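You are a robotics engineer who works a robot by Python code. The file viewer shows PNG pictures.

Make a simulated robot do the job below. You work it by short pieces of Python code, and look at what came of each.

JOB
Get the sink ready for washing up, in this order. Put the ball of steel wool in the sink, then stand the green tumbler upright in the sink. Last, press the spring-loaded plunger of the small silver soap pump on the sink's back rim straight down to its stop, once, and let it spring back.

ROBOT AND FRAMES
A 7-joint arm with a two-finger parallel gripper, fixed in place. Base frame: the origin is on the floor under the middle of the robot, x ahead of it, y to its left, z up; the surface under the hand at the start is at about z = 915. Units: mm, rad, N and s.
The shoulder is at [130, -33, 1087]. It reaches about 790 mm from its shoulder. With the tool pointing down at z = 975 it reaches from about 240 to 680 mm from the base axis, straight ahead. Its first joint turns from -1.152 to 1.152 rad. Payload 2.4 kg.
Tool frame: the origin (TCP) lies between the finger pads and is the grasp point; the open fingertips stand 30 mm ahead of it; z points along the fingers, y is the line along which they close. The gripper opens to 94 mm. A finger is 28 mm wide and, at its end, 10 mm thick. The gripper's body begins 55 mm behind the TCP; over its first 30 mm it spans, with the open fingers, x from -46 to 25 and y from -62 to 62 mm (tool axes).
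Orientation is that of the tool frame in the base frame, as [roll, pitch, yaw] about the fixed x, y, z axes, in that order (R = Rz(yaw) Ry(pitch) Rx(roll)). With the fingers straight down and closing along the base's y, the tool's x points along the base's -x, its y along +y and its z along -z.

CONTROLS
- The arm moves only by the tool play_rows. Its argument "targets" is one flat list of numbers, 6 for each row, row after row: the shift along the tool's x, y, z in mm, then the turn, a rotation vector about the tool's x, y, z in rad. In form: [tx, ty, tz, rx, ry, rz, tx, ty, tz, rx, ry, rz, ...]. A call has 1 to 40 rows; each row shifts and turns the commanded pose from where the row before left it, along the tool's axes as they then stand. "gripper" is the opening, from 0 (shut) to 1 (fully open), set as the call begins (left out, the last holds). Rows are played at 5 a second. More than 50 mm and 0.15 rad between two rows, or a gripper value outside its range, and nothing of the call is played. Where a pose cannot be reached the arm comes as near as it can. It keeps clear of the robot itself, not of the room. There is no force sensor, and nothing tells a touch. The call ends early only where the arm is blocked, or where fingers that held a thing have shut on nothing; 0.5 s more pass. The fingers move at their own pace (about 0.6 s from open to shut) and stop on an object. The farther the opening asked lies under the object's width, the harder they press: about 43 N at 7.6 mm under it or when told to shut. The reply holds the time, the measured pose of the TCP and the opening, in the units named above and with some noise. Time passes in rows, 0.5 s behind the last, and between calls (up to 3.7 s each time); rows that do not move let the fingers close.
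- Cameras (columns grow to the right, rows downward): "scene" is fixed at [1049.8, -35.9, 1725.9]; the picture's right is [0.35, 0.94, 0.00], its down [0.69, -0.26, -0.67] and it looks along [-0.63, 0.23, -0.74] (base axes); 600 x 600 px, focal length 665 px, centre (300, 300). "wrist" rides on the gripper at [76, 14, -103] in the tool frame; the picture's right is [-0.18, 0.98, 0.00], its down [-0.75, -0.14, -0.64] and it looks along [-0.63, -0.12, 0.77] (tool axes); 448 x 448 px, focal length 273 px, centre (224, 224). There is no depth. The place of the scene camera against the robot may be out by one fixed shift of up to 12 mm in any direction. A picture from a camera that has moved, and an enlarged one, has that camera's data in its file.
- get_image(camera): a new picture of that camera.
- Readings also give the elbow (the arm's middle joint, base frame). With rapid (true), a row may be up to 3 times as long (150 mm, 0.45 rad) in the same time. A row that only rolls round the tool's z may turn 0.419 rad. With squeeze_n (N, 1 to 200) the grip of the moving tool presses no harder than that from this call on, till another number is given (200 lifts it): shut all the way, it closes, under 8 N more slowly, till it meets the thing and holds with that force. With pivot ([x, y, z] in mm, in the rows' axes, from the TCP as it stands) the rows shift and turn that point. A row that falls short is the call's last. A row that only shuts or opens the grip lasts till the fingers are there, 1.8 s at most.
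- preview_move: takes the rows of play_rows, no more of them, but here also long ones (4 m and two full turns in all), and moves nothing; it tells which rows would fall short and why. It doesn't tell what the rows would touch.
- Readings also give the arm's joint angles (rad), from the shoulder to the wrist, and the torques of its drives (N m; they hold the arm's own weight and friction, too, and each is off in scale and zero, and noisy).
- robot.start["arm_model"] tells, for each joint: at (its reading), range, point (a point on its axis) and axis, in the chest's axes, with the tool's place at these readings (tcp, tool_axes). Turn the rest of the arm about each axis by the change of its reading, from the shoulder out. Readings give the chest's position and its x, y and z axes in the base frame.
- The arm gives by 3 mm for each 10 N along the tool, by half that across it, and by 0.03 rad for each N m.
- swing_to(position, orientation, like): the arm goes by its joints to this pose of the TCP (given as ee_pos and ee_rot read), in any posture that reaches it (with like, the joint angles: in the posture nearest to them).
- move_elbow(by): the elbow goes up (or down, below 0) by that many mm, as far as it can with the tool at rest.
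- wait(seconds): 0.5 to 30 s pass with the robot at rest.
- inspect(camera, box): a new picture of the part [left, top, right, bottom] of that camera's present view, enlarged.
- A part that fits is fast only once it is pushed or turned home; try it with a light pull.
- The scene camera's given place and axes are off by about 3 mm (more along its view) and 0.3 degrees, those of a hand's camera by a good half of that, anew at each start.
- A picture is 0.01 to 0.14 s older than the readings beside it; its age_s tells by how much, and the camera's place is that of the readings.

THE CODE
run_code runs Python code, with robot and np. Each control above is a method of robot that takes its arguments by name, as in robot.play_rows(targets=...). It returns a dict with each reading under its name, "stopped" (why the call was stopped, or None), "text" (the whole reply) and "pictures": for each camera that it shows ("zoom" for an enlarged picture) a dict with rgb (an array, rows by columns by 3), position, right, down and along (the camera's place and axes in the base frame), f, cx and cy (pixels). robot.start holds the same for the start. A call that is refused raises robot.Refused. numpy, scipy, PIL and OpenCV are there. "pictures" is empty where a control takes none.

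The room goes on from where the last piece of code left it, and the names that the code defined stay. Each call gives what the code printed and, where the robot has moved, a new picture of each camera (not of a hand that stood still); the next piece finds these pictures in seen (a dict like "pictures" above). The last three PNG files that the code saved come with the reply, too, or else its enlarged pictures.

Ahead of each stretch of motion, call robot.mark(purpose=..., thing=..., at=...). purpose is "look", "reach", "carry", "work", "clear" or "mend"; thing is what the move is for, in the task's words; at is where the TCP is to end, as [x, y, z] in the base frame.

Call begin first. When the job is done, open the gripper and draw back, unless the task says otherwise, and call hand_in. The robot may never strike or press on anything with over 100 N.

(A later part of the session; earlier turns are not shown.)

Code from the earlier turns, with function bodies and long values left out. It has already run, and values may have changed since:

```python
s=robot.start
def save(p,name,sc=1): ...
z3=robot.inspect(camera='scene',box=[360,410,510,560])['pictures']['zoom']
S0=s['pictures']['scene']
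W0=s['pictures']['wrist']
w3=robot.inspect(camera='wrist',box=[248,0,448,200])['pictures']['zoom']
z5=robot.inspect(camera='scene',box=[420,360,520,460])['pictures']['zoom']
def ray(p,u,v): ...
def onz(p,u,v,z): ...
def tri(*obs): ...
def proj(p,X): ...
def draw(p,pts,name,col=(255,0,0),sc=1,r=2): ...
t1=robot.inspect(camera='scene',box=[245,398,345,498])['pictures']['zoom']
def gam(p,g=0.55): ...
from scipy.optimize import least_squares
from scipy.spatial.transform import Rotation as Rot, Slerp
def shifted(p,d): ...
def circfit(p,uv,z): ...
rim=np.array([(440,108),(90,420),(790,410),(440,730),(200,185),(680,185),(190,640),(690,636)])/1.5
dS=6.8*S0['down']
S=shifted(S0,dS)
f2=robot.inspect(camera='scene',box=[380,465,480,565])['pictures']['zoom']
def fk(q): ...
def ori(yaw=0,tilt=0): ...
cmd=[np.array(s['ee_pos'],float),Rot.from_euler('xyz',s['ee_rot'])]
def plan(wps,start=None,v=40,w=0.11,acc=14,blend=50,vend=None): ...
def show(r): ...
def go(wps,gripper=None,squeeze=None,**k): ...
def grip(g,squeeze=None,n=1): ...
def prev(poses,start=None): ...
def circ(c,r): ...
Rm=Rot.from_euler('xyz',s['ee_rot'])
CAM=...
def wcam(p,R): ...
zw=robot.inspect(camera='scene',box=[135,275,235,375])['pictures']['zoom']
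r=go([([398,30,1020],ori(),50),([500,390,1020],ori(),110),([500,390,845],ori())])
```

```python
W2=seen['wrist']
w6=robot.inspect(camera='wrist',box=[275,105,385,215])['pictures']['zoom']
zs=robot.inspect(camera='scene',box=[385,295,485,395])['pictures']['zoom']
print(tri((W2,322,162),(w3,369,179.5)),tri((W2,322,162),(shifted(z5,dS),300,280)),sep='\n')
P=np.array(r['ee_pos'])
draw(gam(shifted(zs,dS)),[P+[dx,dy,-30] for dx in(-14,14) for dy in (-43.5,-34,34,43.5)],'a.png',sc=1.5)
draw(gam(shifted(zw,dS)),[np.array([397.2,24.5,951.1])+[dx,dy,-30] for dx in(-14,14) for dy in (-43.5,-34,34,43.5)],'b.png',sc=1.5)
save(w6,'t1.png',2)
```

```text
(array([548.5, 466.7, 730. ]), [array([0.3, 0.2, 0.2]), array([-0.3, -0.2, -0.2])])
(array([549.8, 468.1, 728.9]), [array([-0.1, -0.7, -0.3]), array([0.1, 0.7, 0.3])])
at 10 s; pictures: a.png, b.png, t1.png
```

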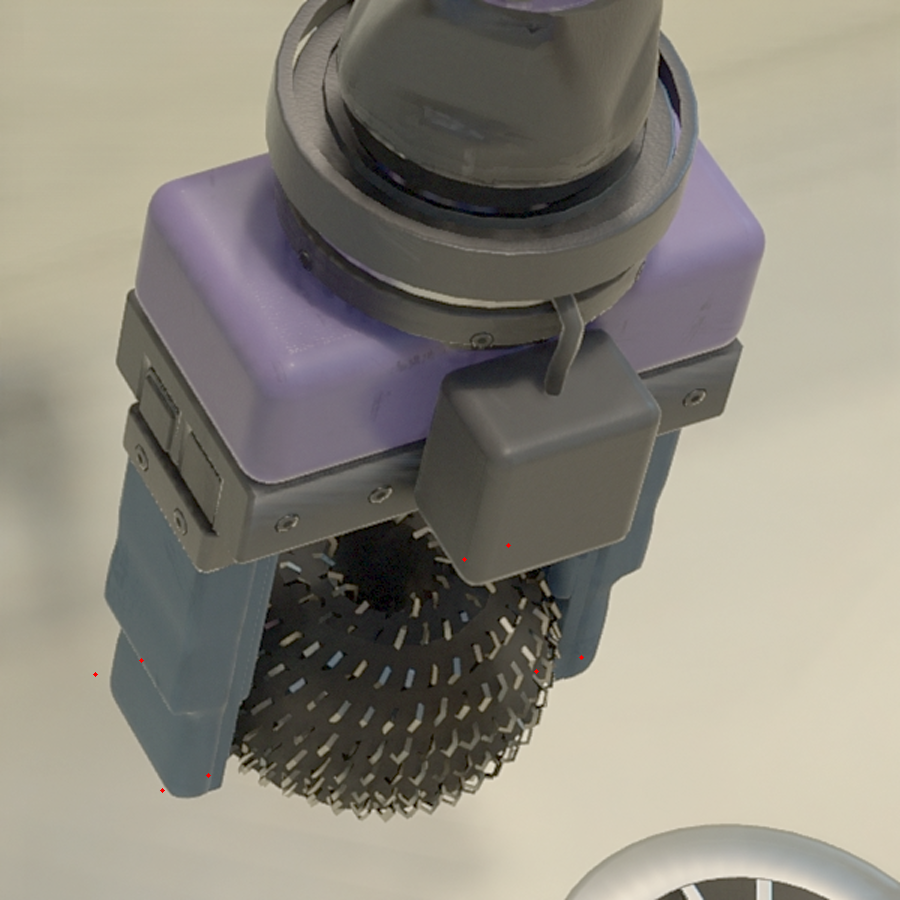

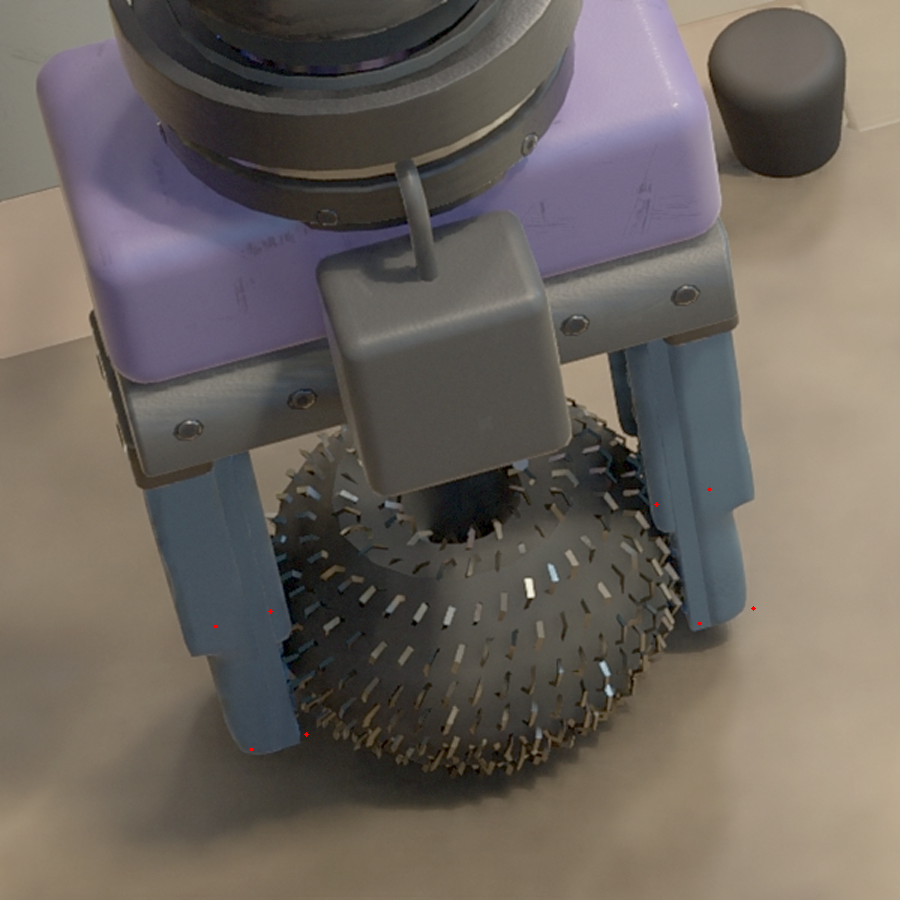

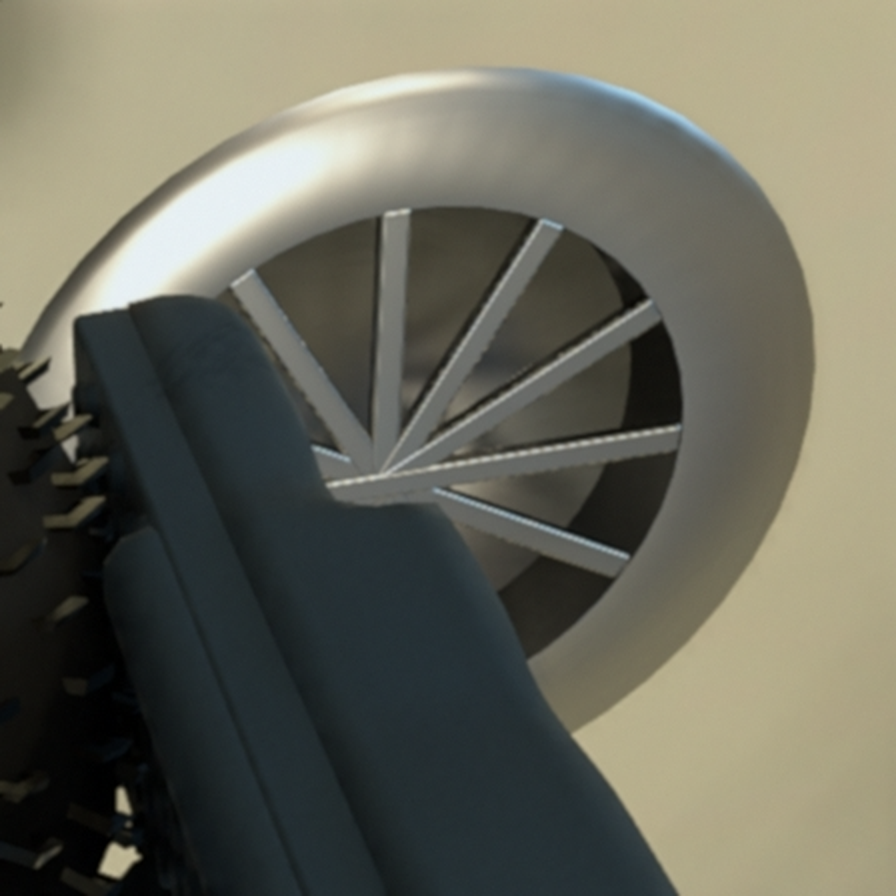

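```python
print(tri((w6,190.5,241),(w3,369,179.5)),tri((w6,190.5,241),(shifted(z5,dS),300,280)),sep='\n')
r=go([([500,390,765],ori())],acc=12,vend=7)
zs=robot.inspect(camera='scene',box=[365,335,465,435])['pictures']['zoom']
save(zs,'t1.png',1.5)
```

```text
(array([547.7, 465. , 733.9]), [array([0.7, 0.6, 0.6]), array([-0.7, -0.6, -0.6])])
(array([550.8, 467.3, 730.8]), [array([-0.1, -0.6, -0.2]), array([0.1, 0.6, 0.2])])
t 11.4 stopped None pos [501.6, 389.8, 770.1] err [ 1.6 -0.2  5.1] roterr(mrad) [ 2.6 -1.   0.6] grip 65.6
   q [-0.326, -0.419, 1.452, 0.85, 0.002, 0.836, 0.744] tau [-0.14, 0.13, -6.15, -1.32, -0.1, -1.02, 0.11] elbow [342.4, 243.7, 1129.0]
at 11 s; pictures: scene, wrist, t1.png
```

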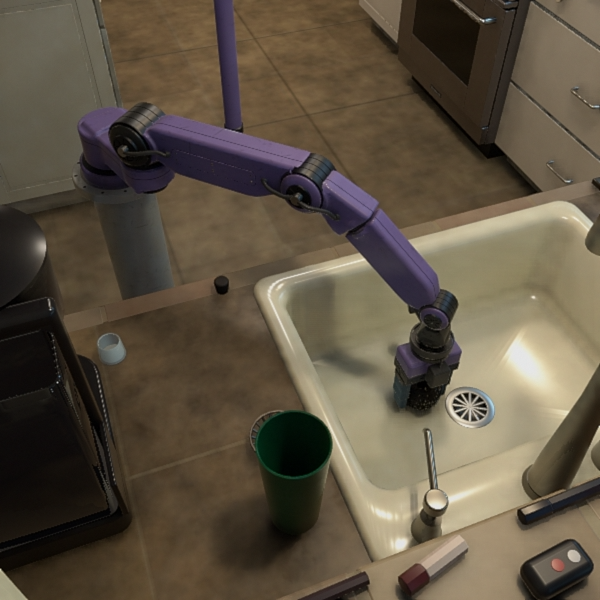

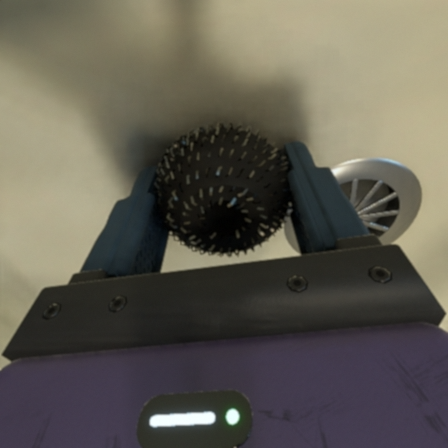

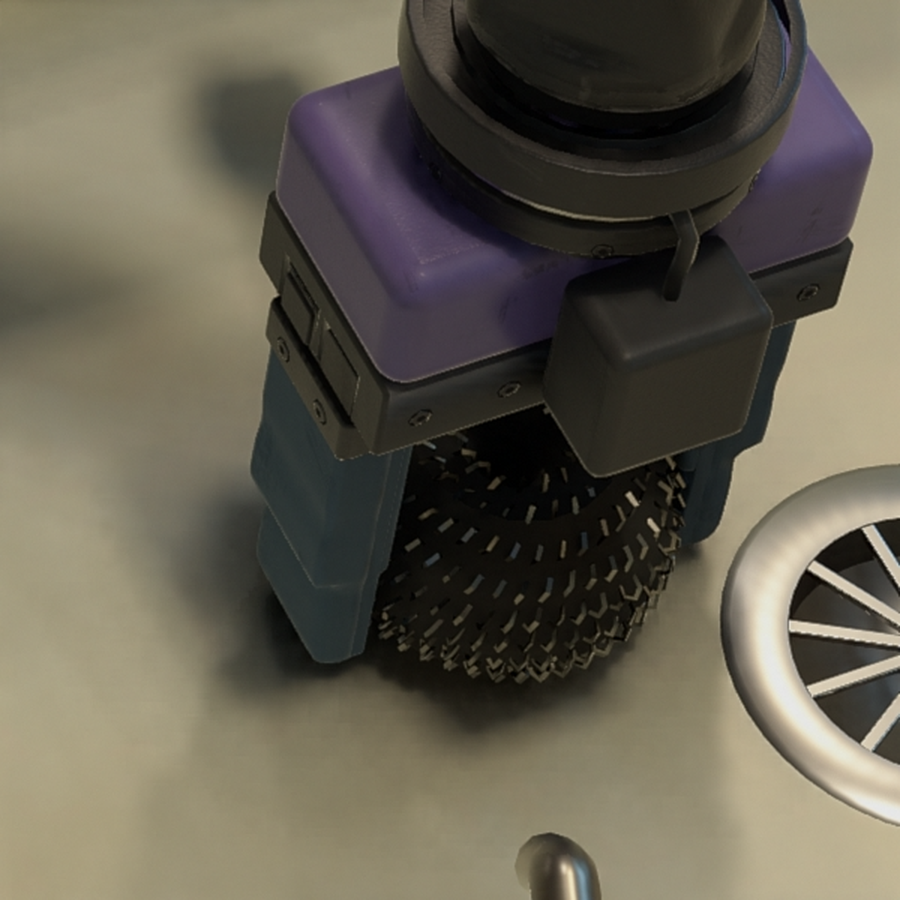

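```python
robot.mark(purpose='clear',thing='ball of steel wool',at=[500,390,771])
r=go([([500,390,771],ori())],gripper=1)
C=np.array([702,85,1082.]);RT=ori(7,20);tz=RT.apply([0,0,1])
robot.mark(purpose='reach',thing='green tumbler',at=[float(x) for x in C+15*tz])
if r['gripper_width']>85:
    r=go([([500,385,960],ori(0,0),90),([595,165,1175],ori(7,17),90),(C-62*tz,RT)])
```

```text
t 12.1 stopped None pos [500.4, 388.9, 771.2] err [ 0.4 -1.1  0.2] roterr(mrad) [-2.6  3.   1.6] grip 93.7
   q [-0.328, -0.417, 1.45, 0.852, -0.003, 0.845, 0.747] tau [0.26, -0.25, -11.28, -2.53, -0.06, 0.06, 0.15] elbow [340.8, 243.0, 1131.3]
t 16.2 stopped None pos [682.5, 80.1, 1140.4] err [ 1.5 -2.3  0.1] roterr(mrad) [-2.8  2.7  0.5] grip 93.7
   q [0.12, -0.304, 0.768, 0.846, -0.026, 1.183, 0.065] tau [-0.59, 0.3, -10.03, -4.19, -0.08, -0.39, 0.07] elbow [351.7, 22.5, 1312.9]
at 16 s; pictures: scene, wrist
```

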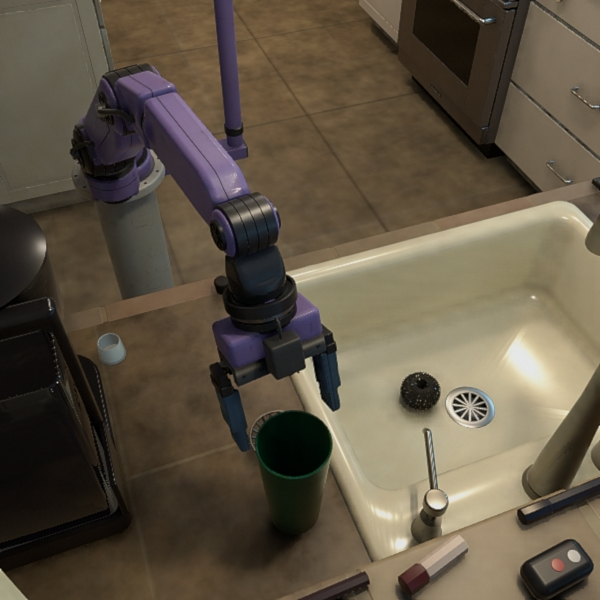

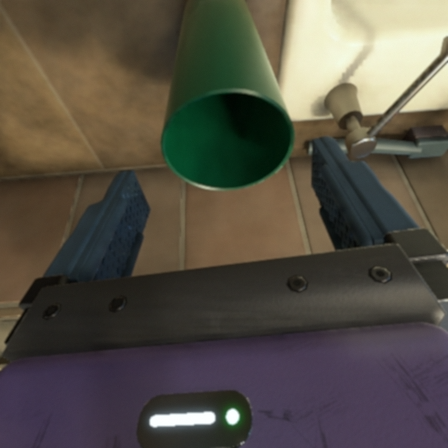

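```python
W3=seen['wrist'];r3=r
w7=robot.inspect(camera='wrist',box=[152,62,302,212])['pictures']['zoom']
w8=robot.inspect(camera='wrist',box=[298,30,448,180])['pictures']['zoom']
w9=robot.inspect(camera='wrist',box=[305,75,395,165])['pictures']['zoom']
zt=robot.inspect(camera='scene',box=[195,325,355,485])['pictures']['zoom']
save(gam(w7,.7),'t1.png',2);save(w8,'t2.png',2)
P=np.array(r['ee_pos']);Rm=Rot.from_euler('xyz',r['ee_rot'])
draw(gam(shifted(zt,dS)),[P+Rm.apply([dx,dy,30]) for dx in(-14,14) for dy in (-57,-48,48,57)],'a.png',sc=2)
```

```text
at 16 s; pictures: t1.png, t2.png, a.png
```

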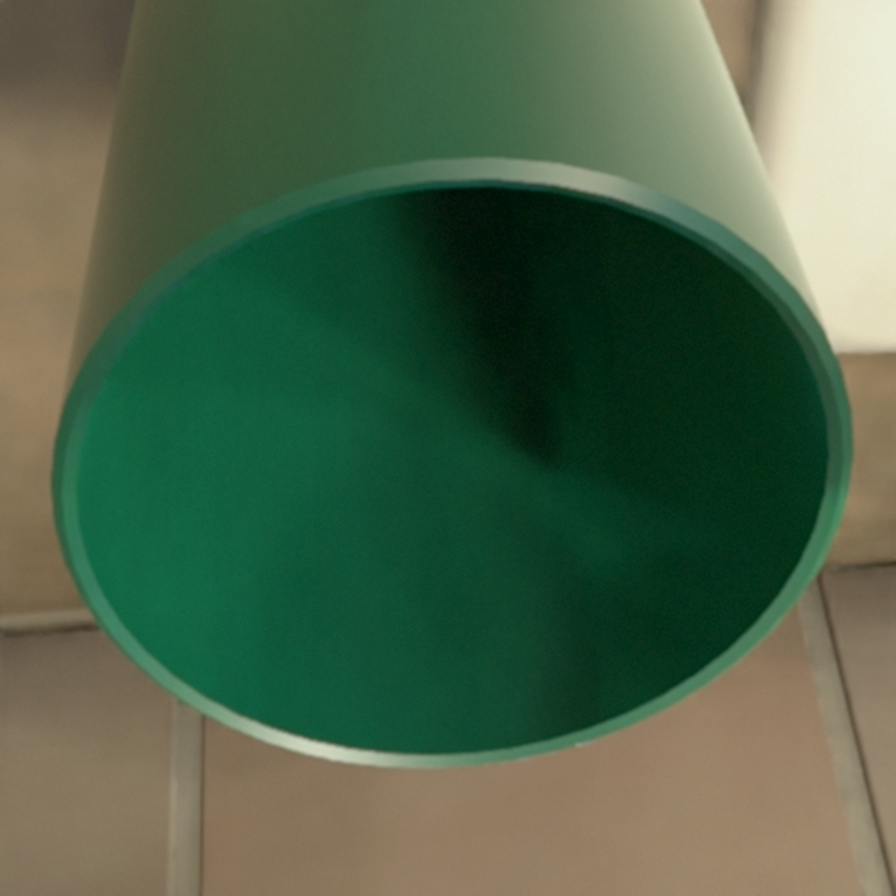

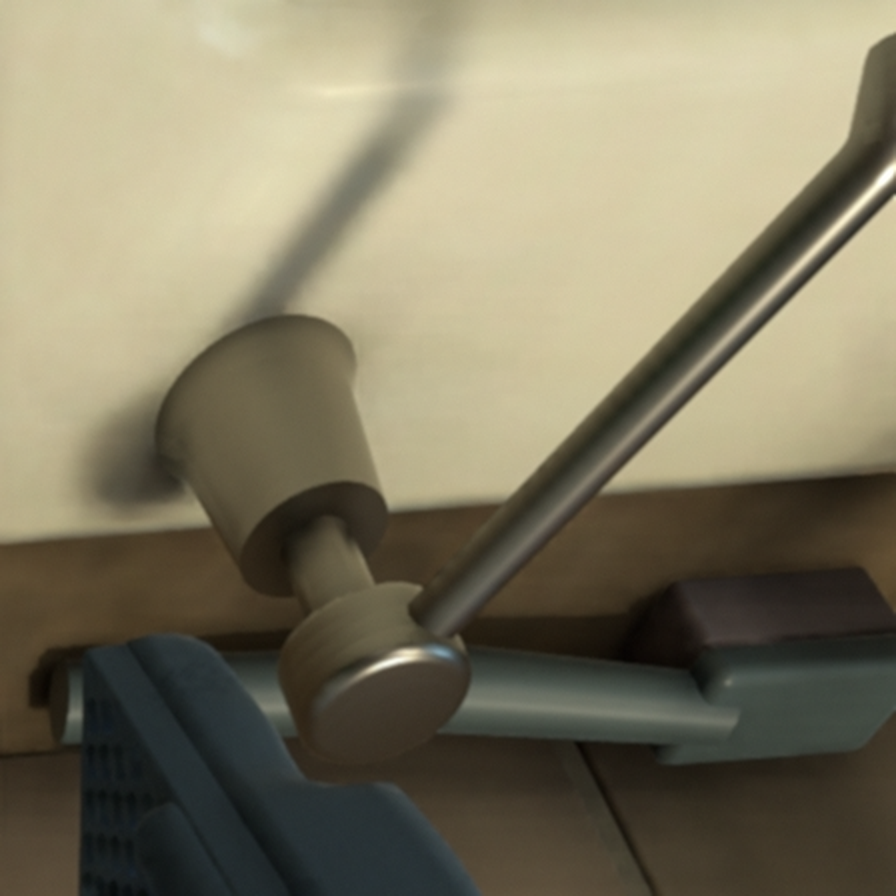

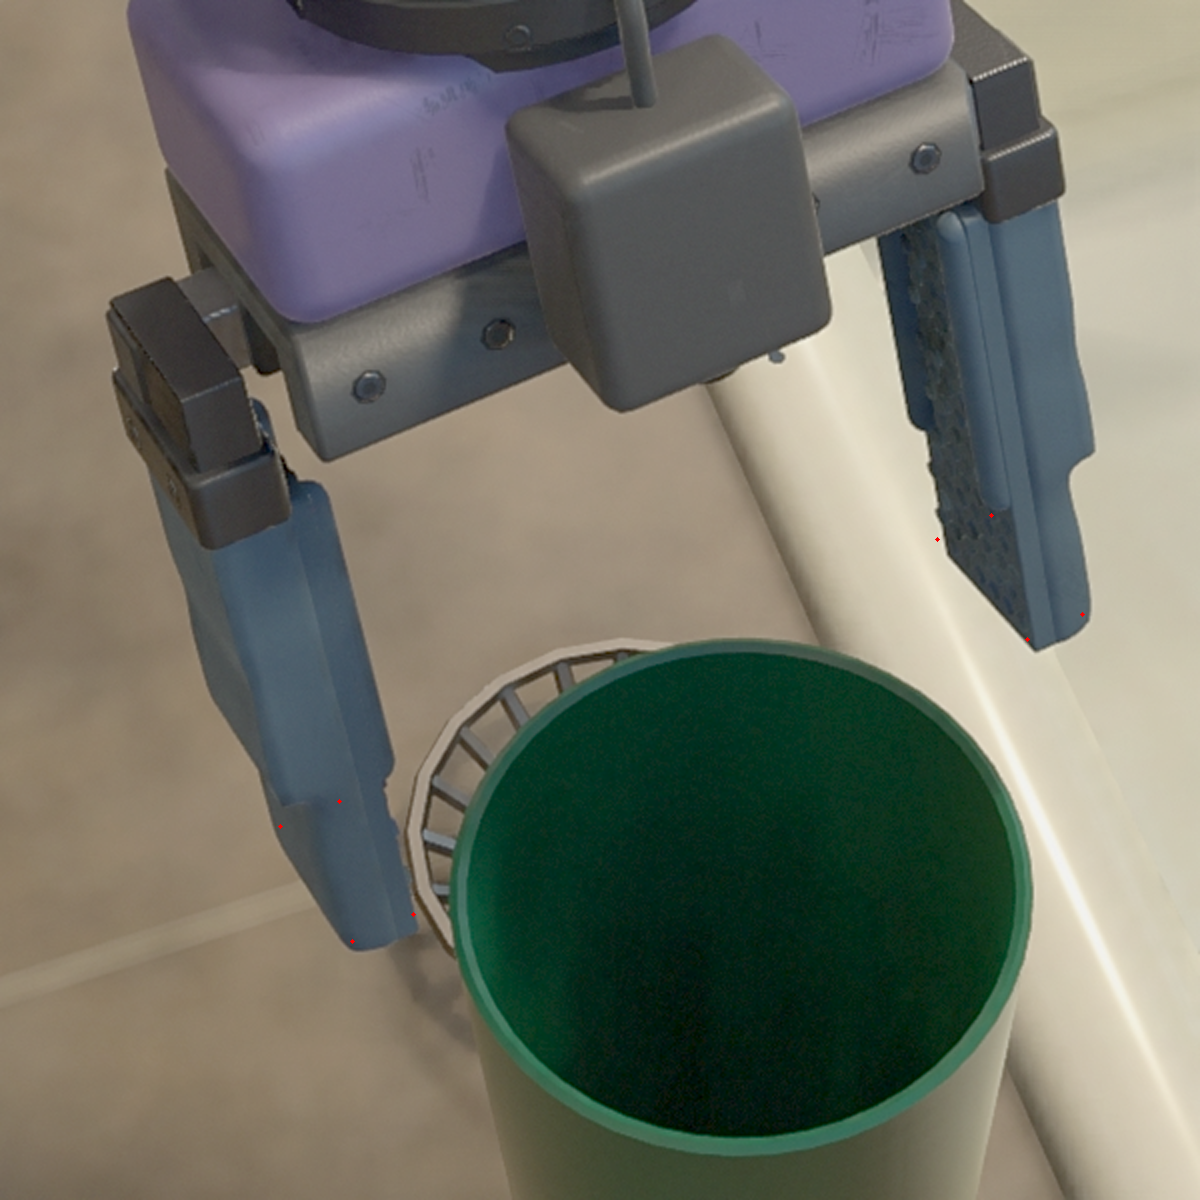

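```python
dS=4.8*S0['down']-0.7*S0['right'];S=shifted(S0,dS)
rimw=np.array([(52,480),(470,157),(853,440),(430,769),(200,242),(700,213),(150,678),(720,680),(805,598),(100,628),(780,273),(100,340)])/2
def res(x):
    out=[]
    for p,uv in ((shifted(t1,dS),rim),(w7,rimw)):
        for u,v in uv: out.append(np.hypot(*(onz(p,u,v,x[2])[:2]-x[:2]))-x[3])
    return out
f=least_squares(res,[702,85,1082,42.5]);print(f.x,f.fun)
print('rim in tool',Rm.inv().apply(f.x[:3]-P))
print('wrist only',circfit(w7,rimw,f.x[2]),'scene only',circfit(shifted(t1,dS),rim,f.x[2]))
F2=shifted(f2,dS)
print('pump top',tri((F2,510/1.5,308/1.5),(w8,388/2,712/2)))
print('collar top',tri((F2,459/1.5,462/1.5),(w8,316/2,541/2)))
print('spout bend',tri((shifted(z3,dS),270,85),(w8,880/2,160/2)))
for uv in [(0,180),(100,171),(300,157),(400,154)]: print('wall',onz(W3,*uv,915))
o,d=ray(F2,400/1.5,697/1.5);print('ledge',o+d*(885-o[0])/d[0])
# finger check in wrist camera
fz=robot.inspect(camera='wrist',box=[100,60,360,320])['pictures']['zoom']
draw(gam(fz),[P+Rm.apply([dx,dy,30]) for dx in(-14,14) for dy in (-48,48)],'a.png',sc=2.5)
```

```text
[ 701.8   85.6 1082.6   42.1] [ 0.2  0.2  0.1  0.4  1.2  0.8  0.6  0.3 -0.3 -0.1 -0.6 -0.4 -0.3 -0.5
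 -0.5 -0.1  0.  -0.3 -0.5 -0.4]
rim in tool [ 1.   3.2 61.1]
wrist only (array([701.8,  85.6,  41.8]), np.float64(0.314836753227425)) scene only (array([701.6,  85.5,  42.6]), np.float64(0.4887296896591167))
pump top (array([ 786.7,  226.6, 1010.5]), [array([-0.1,  0.3,  0.1]), array([ 0.1, -0.3, -0.1])])
collar top (array([786.8, 226.8, 966.3]), [array([ 0. , -0.1, -0. ]), array([-0. ,  0.1,  0. ])])
spout bend (array([ 701.1,  260.3, 1003.3]), [array([-0.4,  1.1,  0.7]), array([ 0.4, -1.1, -0.7])])
wall [ 889.9 -266.3  915. ]
wall [ 888.1 -108.4  915. ]
wall [893.2 200.8 915. ]
wall [904.7 359.9 915. ]
ledge [ 885.   131.5 1195. ]
at 16 s; pictures: a.png
```

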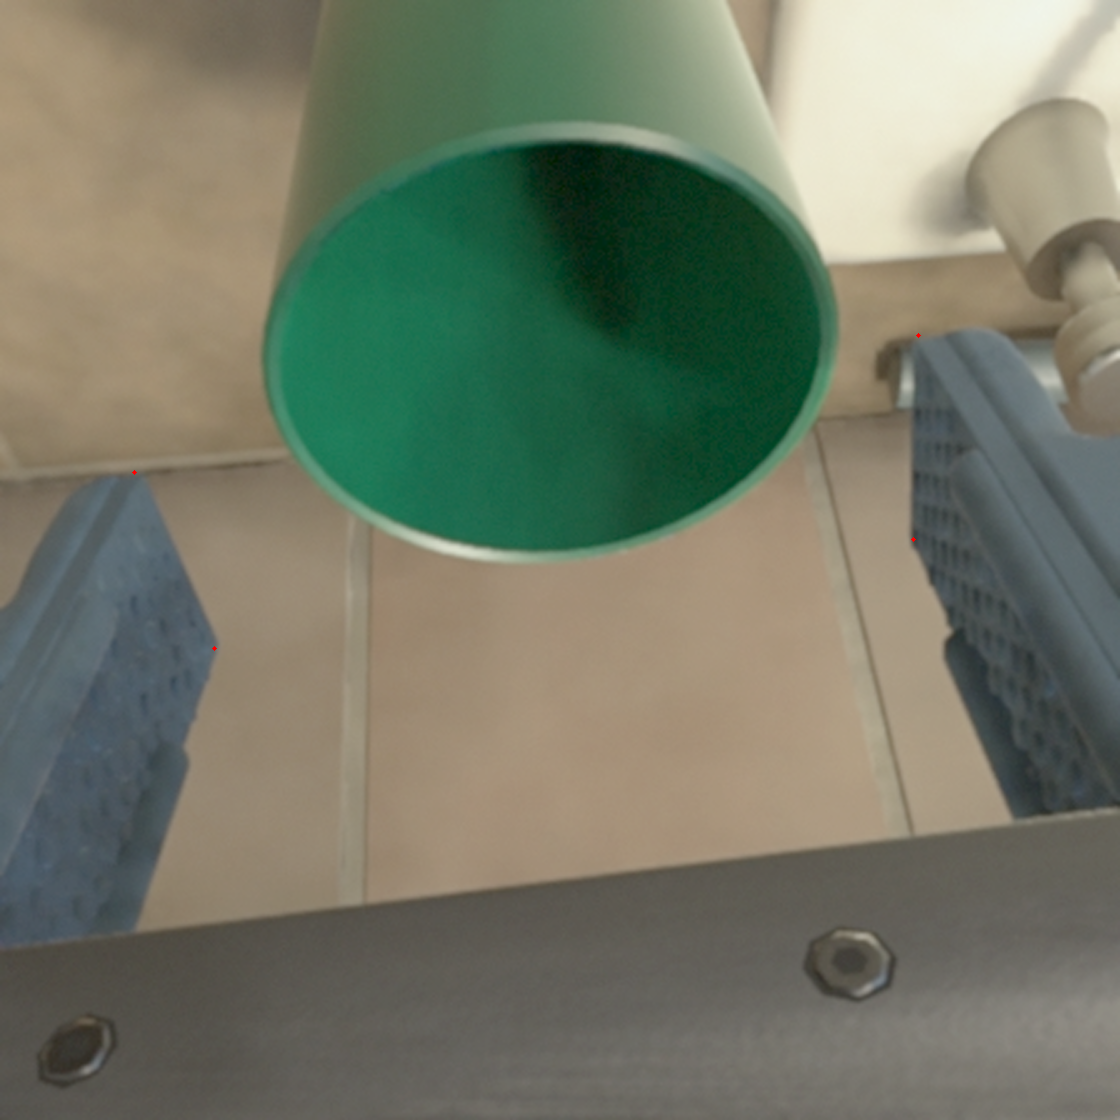

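```python
C=f.x[:3].copy();bias=np.array([-1,1.8,0])
r=go([(C+bias-38*tz,RT,15),(C+bias+13*tz,RT)],acc=10,v=25)
print('rim in tool',Rot.from_euler('xyz',r['ee_rot']).inv().apply(C-np.array(r['ee_pos'])))
if abs(Rot.from_euler('xyz',r['ee_rot']).inv().apply(C-np.array(r['ee_pos']))[1])<2.2 and abs(r['ee_pos'][2]-cmd[0][2])<2:
    r=grip(0,squeeze=20)
```

```text
t 17.6 stopped None pos [707.0, 87.1, 1070.2] err [ 1.8 -0.8 -0.2] roterr(mrad) [-2.8  2.7  0.5] grip 93.7
   q [0.108, -0.293, 0.906, 0.846, -0.028, 1.045, 0.07] tau [0.06, 0.14, -11.04, -3.75, -0.12, -0.47, 0.13] elbow [372.3, 30.9, 1279.7]
rim in tool [  0.8  -0.9 -13.5]
t 19.0 stopped None pos [707.1, 87.0, 1070.5] err [ 1.9 -0.9  0.1] roterr(mrad) [-2.8  2.7  0.5] grip 83.1
   q [0.108, -0.293, 0.904, 0.846, -0.028, 1.044, 0.07] tau [0.17, -0.14, -11.01, -3.45, -0.02, -0.39, 0.09] elbow [374.6, 27.5, 1280.3]
at 19 s; pictures: scene, wrist
```

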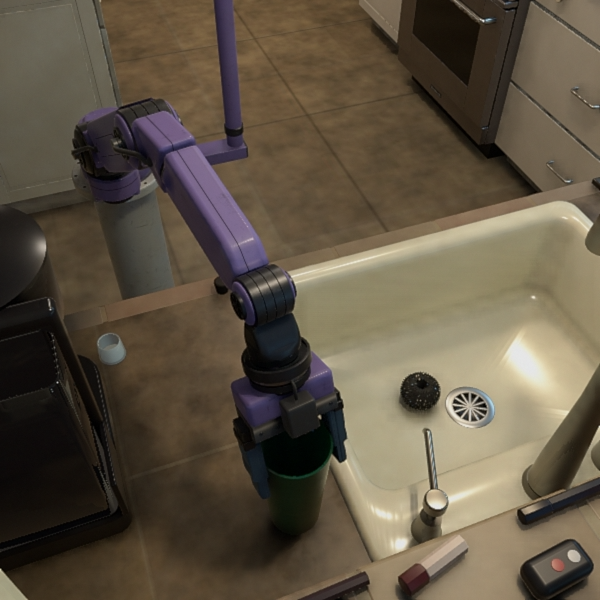

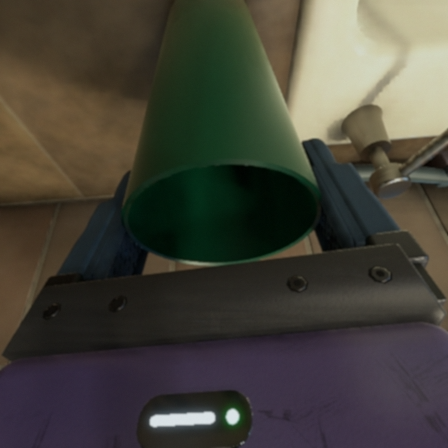

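```python
W4=seen['wrist'];r4=r
w10=robot.inspect(camera='wrist',box=[325,95,435,205])['pictures']['zoom']
RP=ori(18,20)
robot.mark(purpose='carry',thing='green tumbler',at=[560,288,893])
r=go([([703,90,1138],RT,45),([560,288,1138],RP,70),([560,288,912],RP)],v=34,acc=10,vend=8)
zs=robot.inspect(camera='scene',box=[325,330,465,470])['pictures']['zoom']
B=np.array(r['ee_pos'])+Rot.from_euler('xyz',r['ee_rot']).apply([0.8,0,-13.3])
draw(shifted(zs,dS),np.vstack([circ(B,42.3),circ(B-[0,0,167.6],31)]),'a.png',sc=1.5)
save(w10,'t1.png',2)
```

```text
t 23.2 stopped None pos [560.7, 287.4, 911.7] err [ 0.7 -0.6 -0.3] roterr(mrad) [-0.4  3.1 -4.4] grip 83.0
   q [0.052, -0.7, 0.929, 1.443, -0.257, 0.456, 0.55] tau [-0.12, 0.16, -10.41, -3.28, -0.2, -0.34, 0.12] elbow [332.7, 143.7, 1272.5]
at 23 s; pictures: scene, wrist, a.png, t1.png
```

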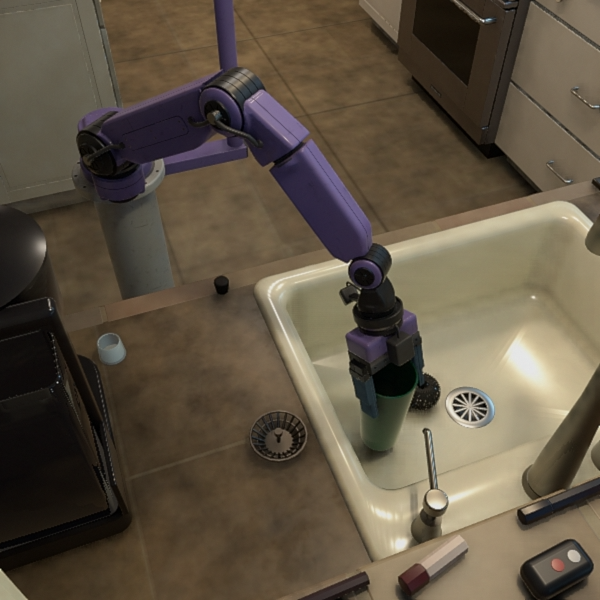

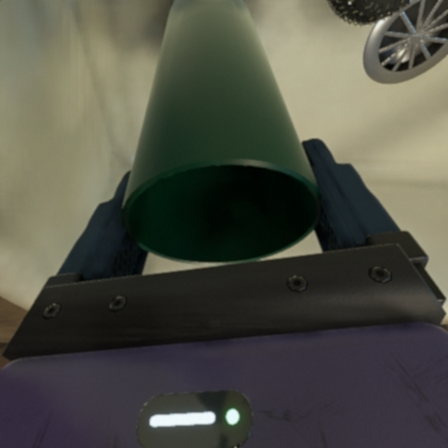

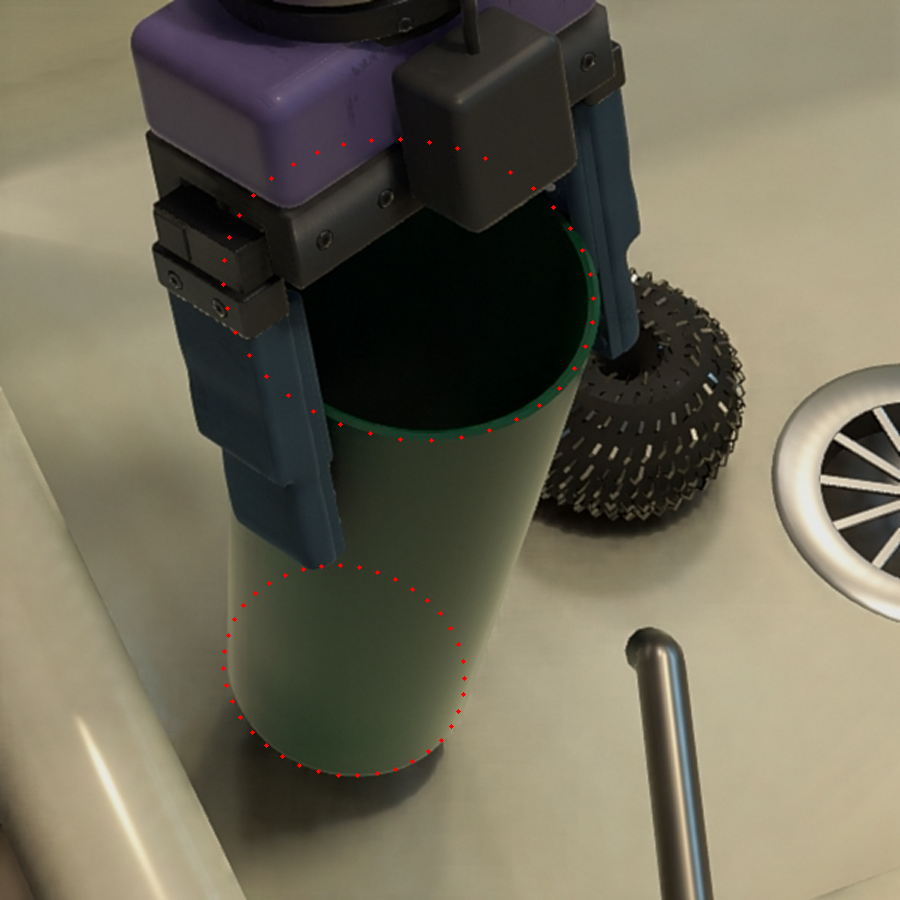

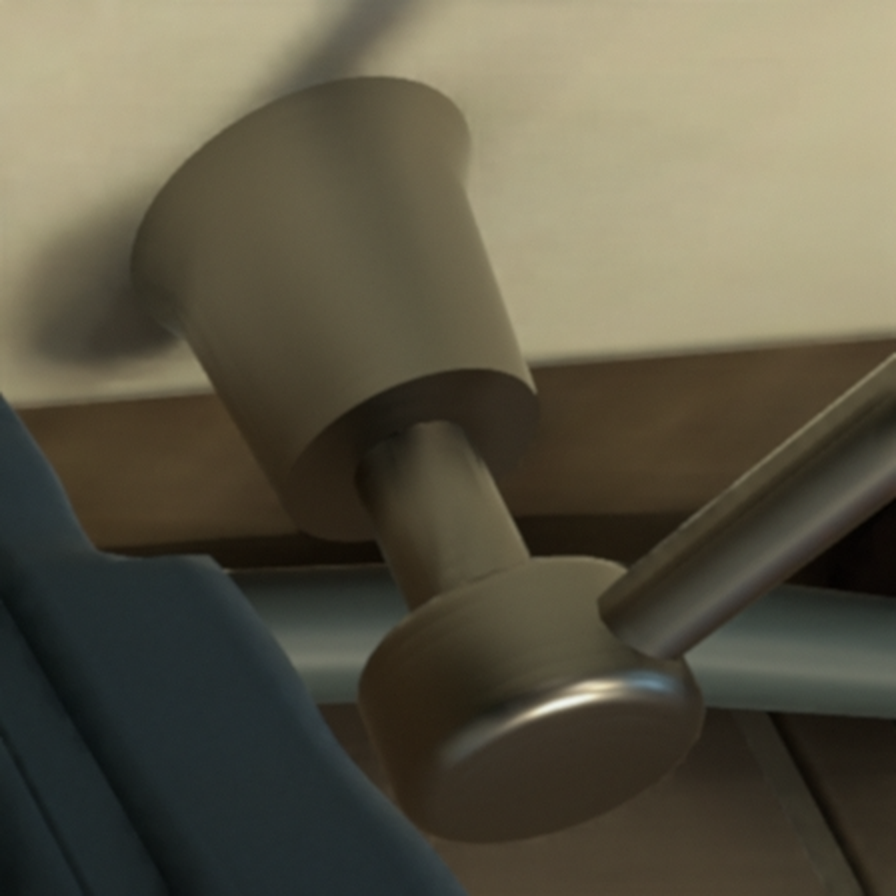

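```python
r=go([([560,288,889.5],RP)],v=7,acc=7,vend=2.5)
zs=robot.inspect(camera='scene',box=[320,335,460,475])['pictures']['zoom']
B=np.array(r['ee_pos'])+Rot.from_euler('xyz',r['ee_rot']).apply([0.8,0,-13.3])
draw(shifted(zs,dS),np.vstack([circ(B,42.3),circ(B-[0,0,167.6],31)]),'a.png',sc=1.5)
```

```text
t 24.5 stopped None pos [561.8, 288.0, 890.1] err [1.8 0.  0.6] roterr(mrad) [-0.4  3.1 -4.4] grip 83.0
   q [0.047, -0.691, 0.981, 1.435, -0.279, 0.414, 0.572] tau [-0.22, 0.17, -10.51, -2.56, -0.19, -0.42, 0.11] elbow [341.1, 148.3, 1262.9]
at 25 s; pictures: scene, wrist, a.png
```

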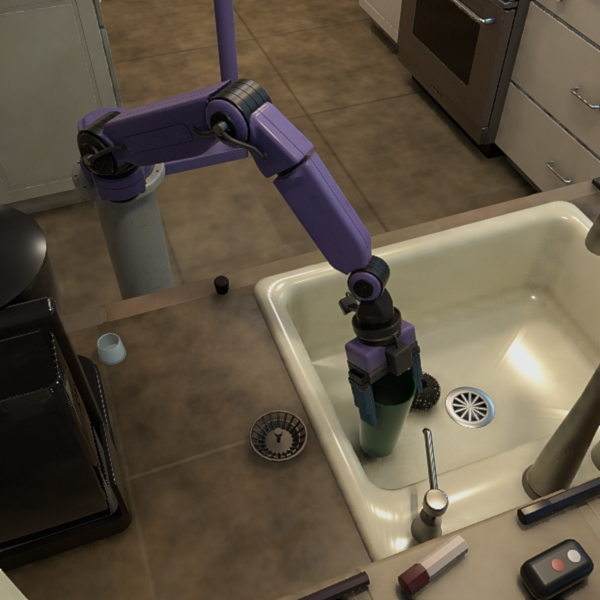

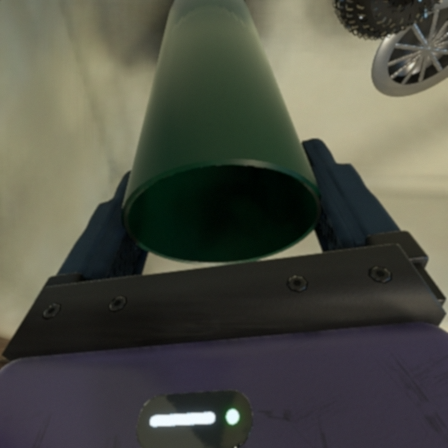

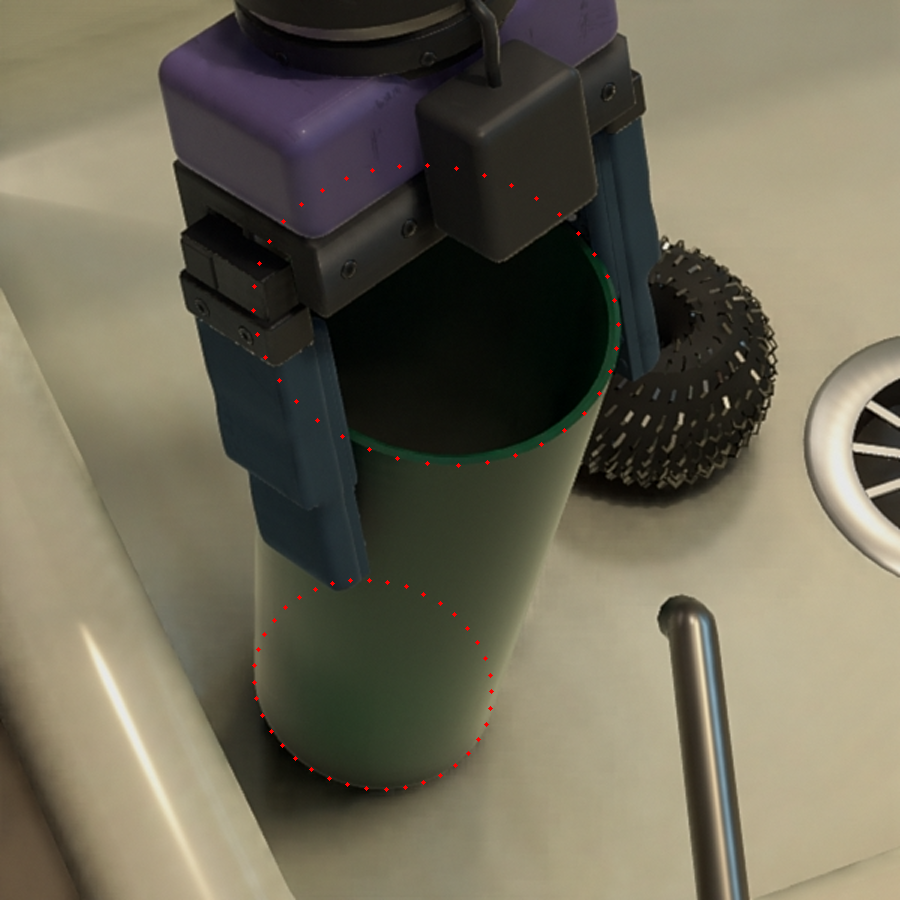

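```python
robot.mark(purpose='clear',thing='green tumbler',at=[560,288,975])
r=go([([560,288,888.3],RP)],gripper=1)
if r['gripper_width']>91:
    r=go([([560,288,975],RP)],acc=12)
zs=robot.inspect(camera='scene',box=[320,335,460,475])['pictures']['zoom']
draw(shifted(zs,dS),np.vstack([circ(B,42.3),circ(B-[0,0,167.6],31)]),'a.png',sc=1.5)
PT=np.array([786.7,226.6,1010.5])
pts=np.vstack([circ(PT,10.5),circ(PT-[0,0,18],13.3),circ([786.7,226.6,966.3],13)])
draw(w10,pts,'b.png',sc=2)
draw(F2,pts,'c.png',sc=1.5)
for t in (35,40,45):
    Rq=ori(16,t);e=Rq.apply([14,0,30])
    print(t,e);prev([([610,265,1085],ori(17,30)),(PT-e+[0,0,35],Rq),(PT-e-[0,0,36],Rq)])
```

```text
t 25.3 stopped None pos [561.2, 287.6, 888.7] err [ 1.2 -0.4  0.4] roterr(mrad) [-0.4  3.1 -4.4] grip 94.1
   q [0.047, -0.691, 0.984, 1.435, -0.283, 0.41, 0.576] tau [0.06, -0.18, -10.05, -2.53, -0.16, -0.39, 0.14] elbow [336.2, 147.6, 1256.6]
t 27.0 stopped None pos [559.5, 288.2, 975.8] err [-0.5  0.2  0.8] roterr(mrad) [-0.4  3.1 -4.4] grip 94.1
   q [0.04, -0.684, 0.789, 1.443, -0.199, 0.592, 0.482] tau [-0.14, 0.03, -9.74, -3.38, -0.14, -0.24, 0.09] elbow [315.2, 127.7, 1306.2]
35 [  5.5   1.6 -32.6]
would fall short: row 2, 3 (row 2: the arm can't take that pose from this posture; short by 22.0 mm and 0.017 rad; no clear posture reaches the last pose from here; it does with the tool turned by [0.192, -0.14, 0.105] rad about the base axes)
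40 [  8.2   2.4 -32. ]
every row is in reach
45 [ 10.9   3.1 -31.1]
every row is in reach
at 27 s; pictures: scene, wrist, a.png, b.png, c.png
```

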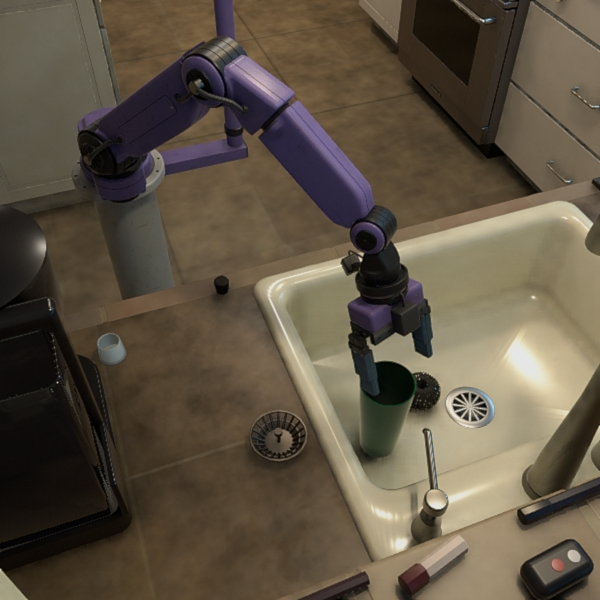

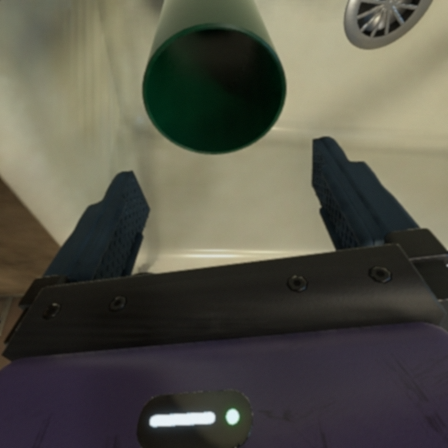

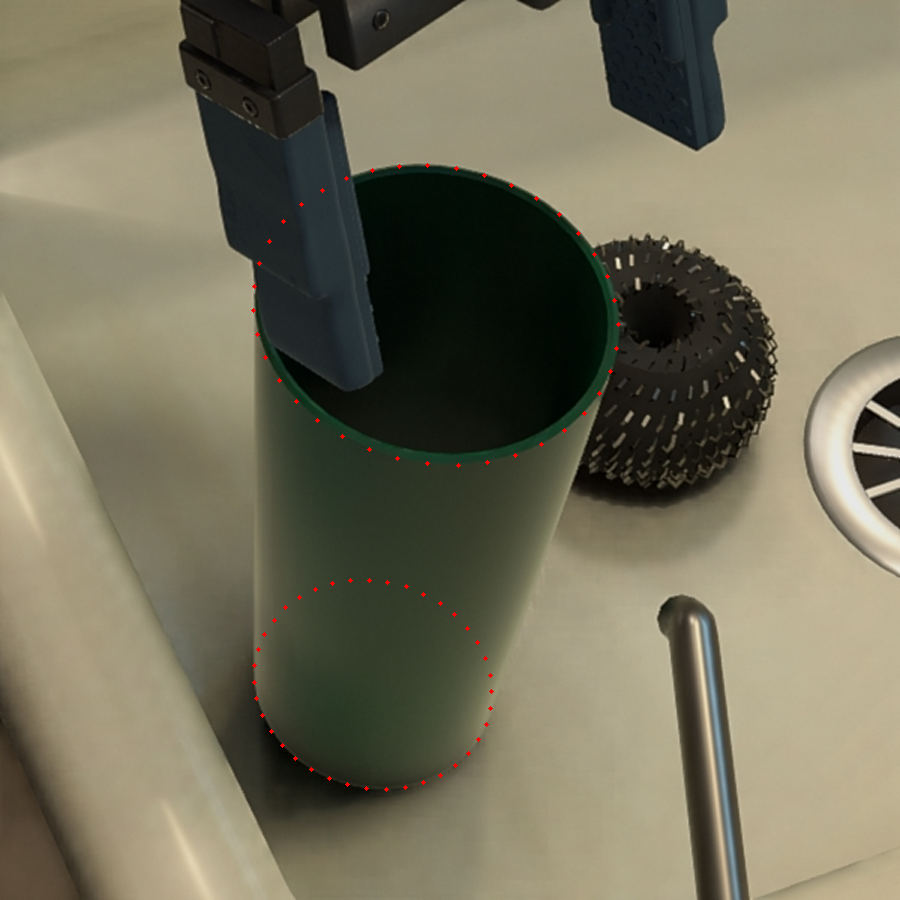

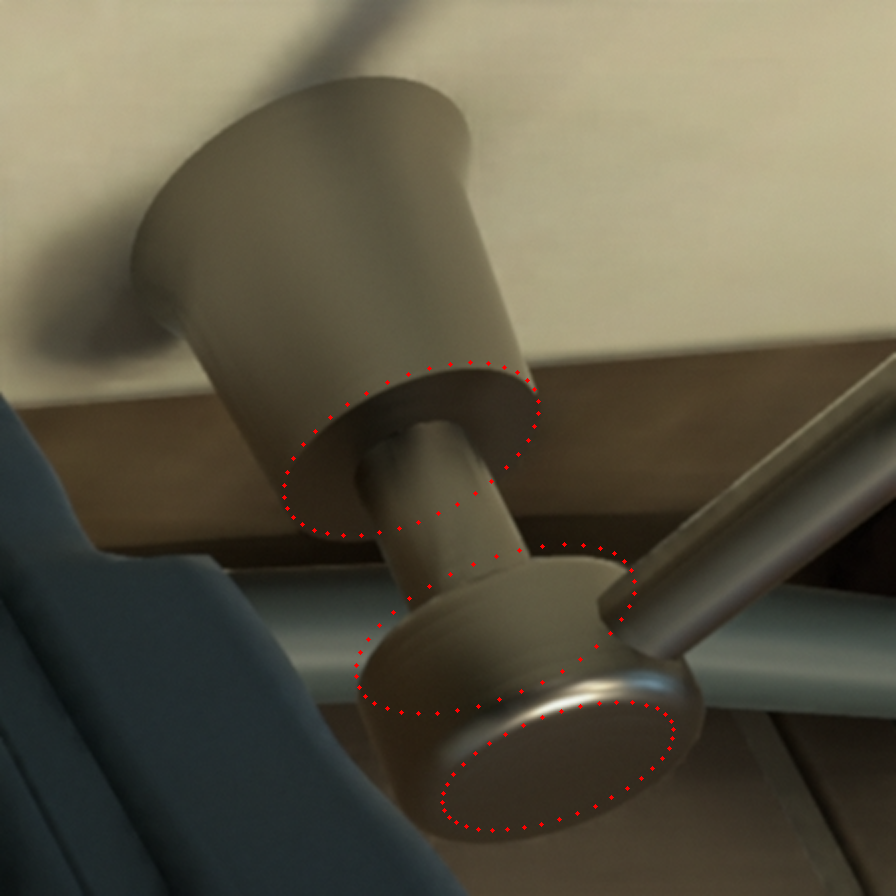

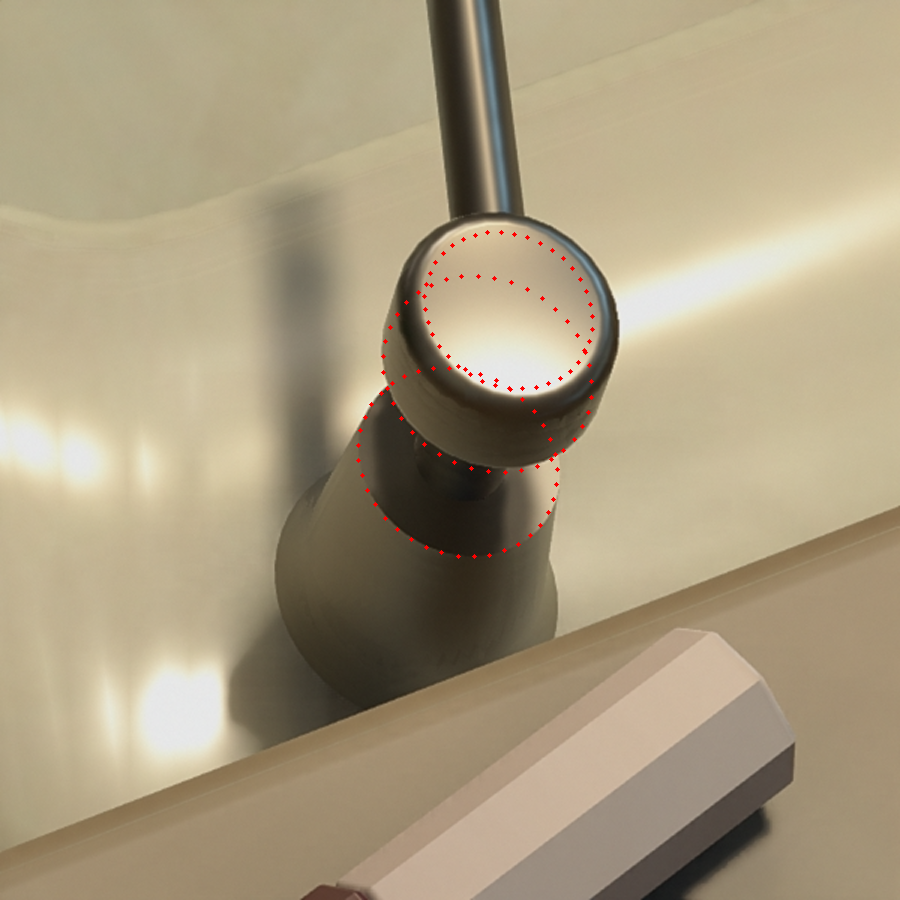

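```python
RQ=ori(16,47);e=RQ.apply([14,0,30]);Q0=PT-e+[-0.7,0.5,0]
robot.mark(purpose='reach',thing='plunger of the soap pump',at=[float(x) for x in Q0+[0,0,14]])
r=go([([640,262,1092],ori(17,36),70),(Q0+[-4,0,52],RQ,35),(Q0+[0,0,14],RQ)],gripper=0,vend=9)
print('tip',np.array(r['ee_pos'])+Rot.from_euler('xyz',r['ee_rot']).apply([14,0,30]))
r5=r
p0=robot.inspect(camera='scene',box=[365,415,505,555])['pictures']['zoom']
pw0=robot.inspect(camera='wrist',box=[150,30,310,190])['pictures']['zoom']
save(p0,'a.png',1.5);draw(pw0,pts,'b.png',sc=2,r=1)
```

```text
t 29.7 stopped None pos [774.6, 222.7, 1056.5] err [ 0.5 -1.   1.3] roterr(mrad) [-2.5  4.8  4.2] grip 42.1
   q [0.024, -0.379, 1.077, 0.749, -0.11, 0.504, 0.145] tau [0.09, -0.07, -11.5, -4.29, -0.05, -0.81, 0.07] elbow [386.3, 88.9, 1233.9]
tip [ 786.4  226.1 1025.7]
at 30 s; pictures: scene, wrist, a.png, b.png
```

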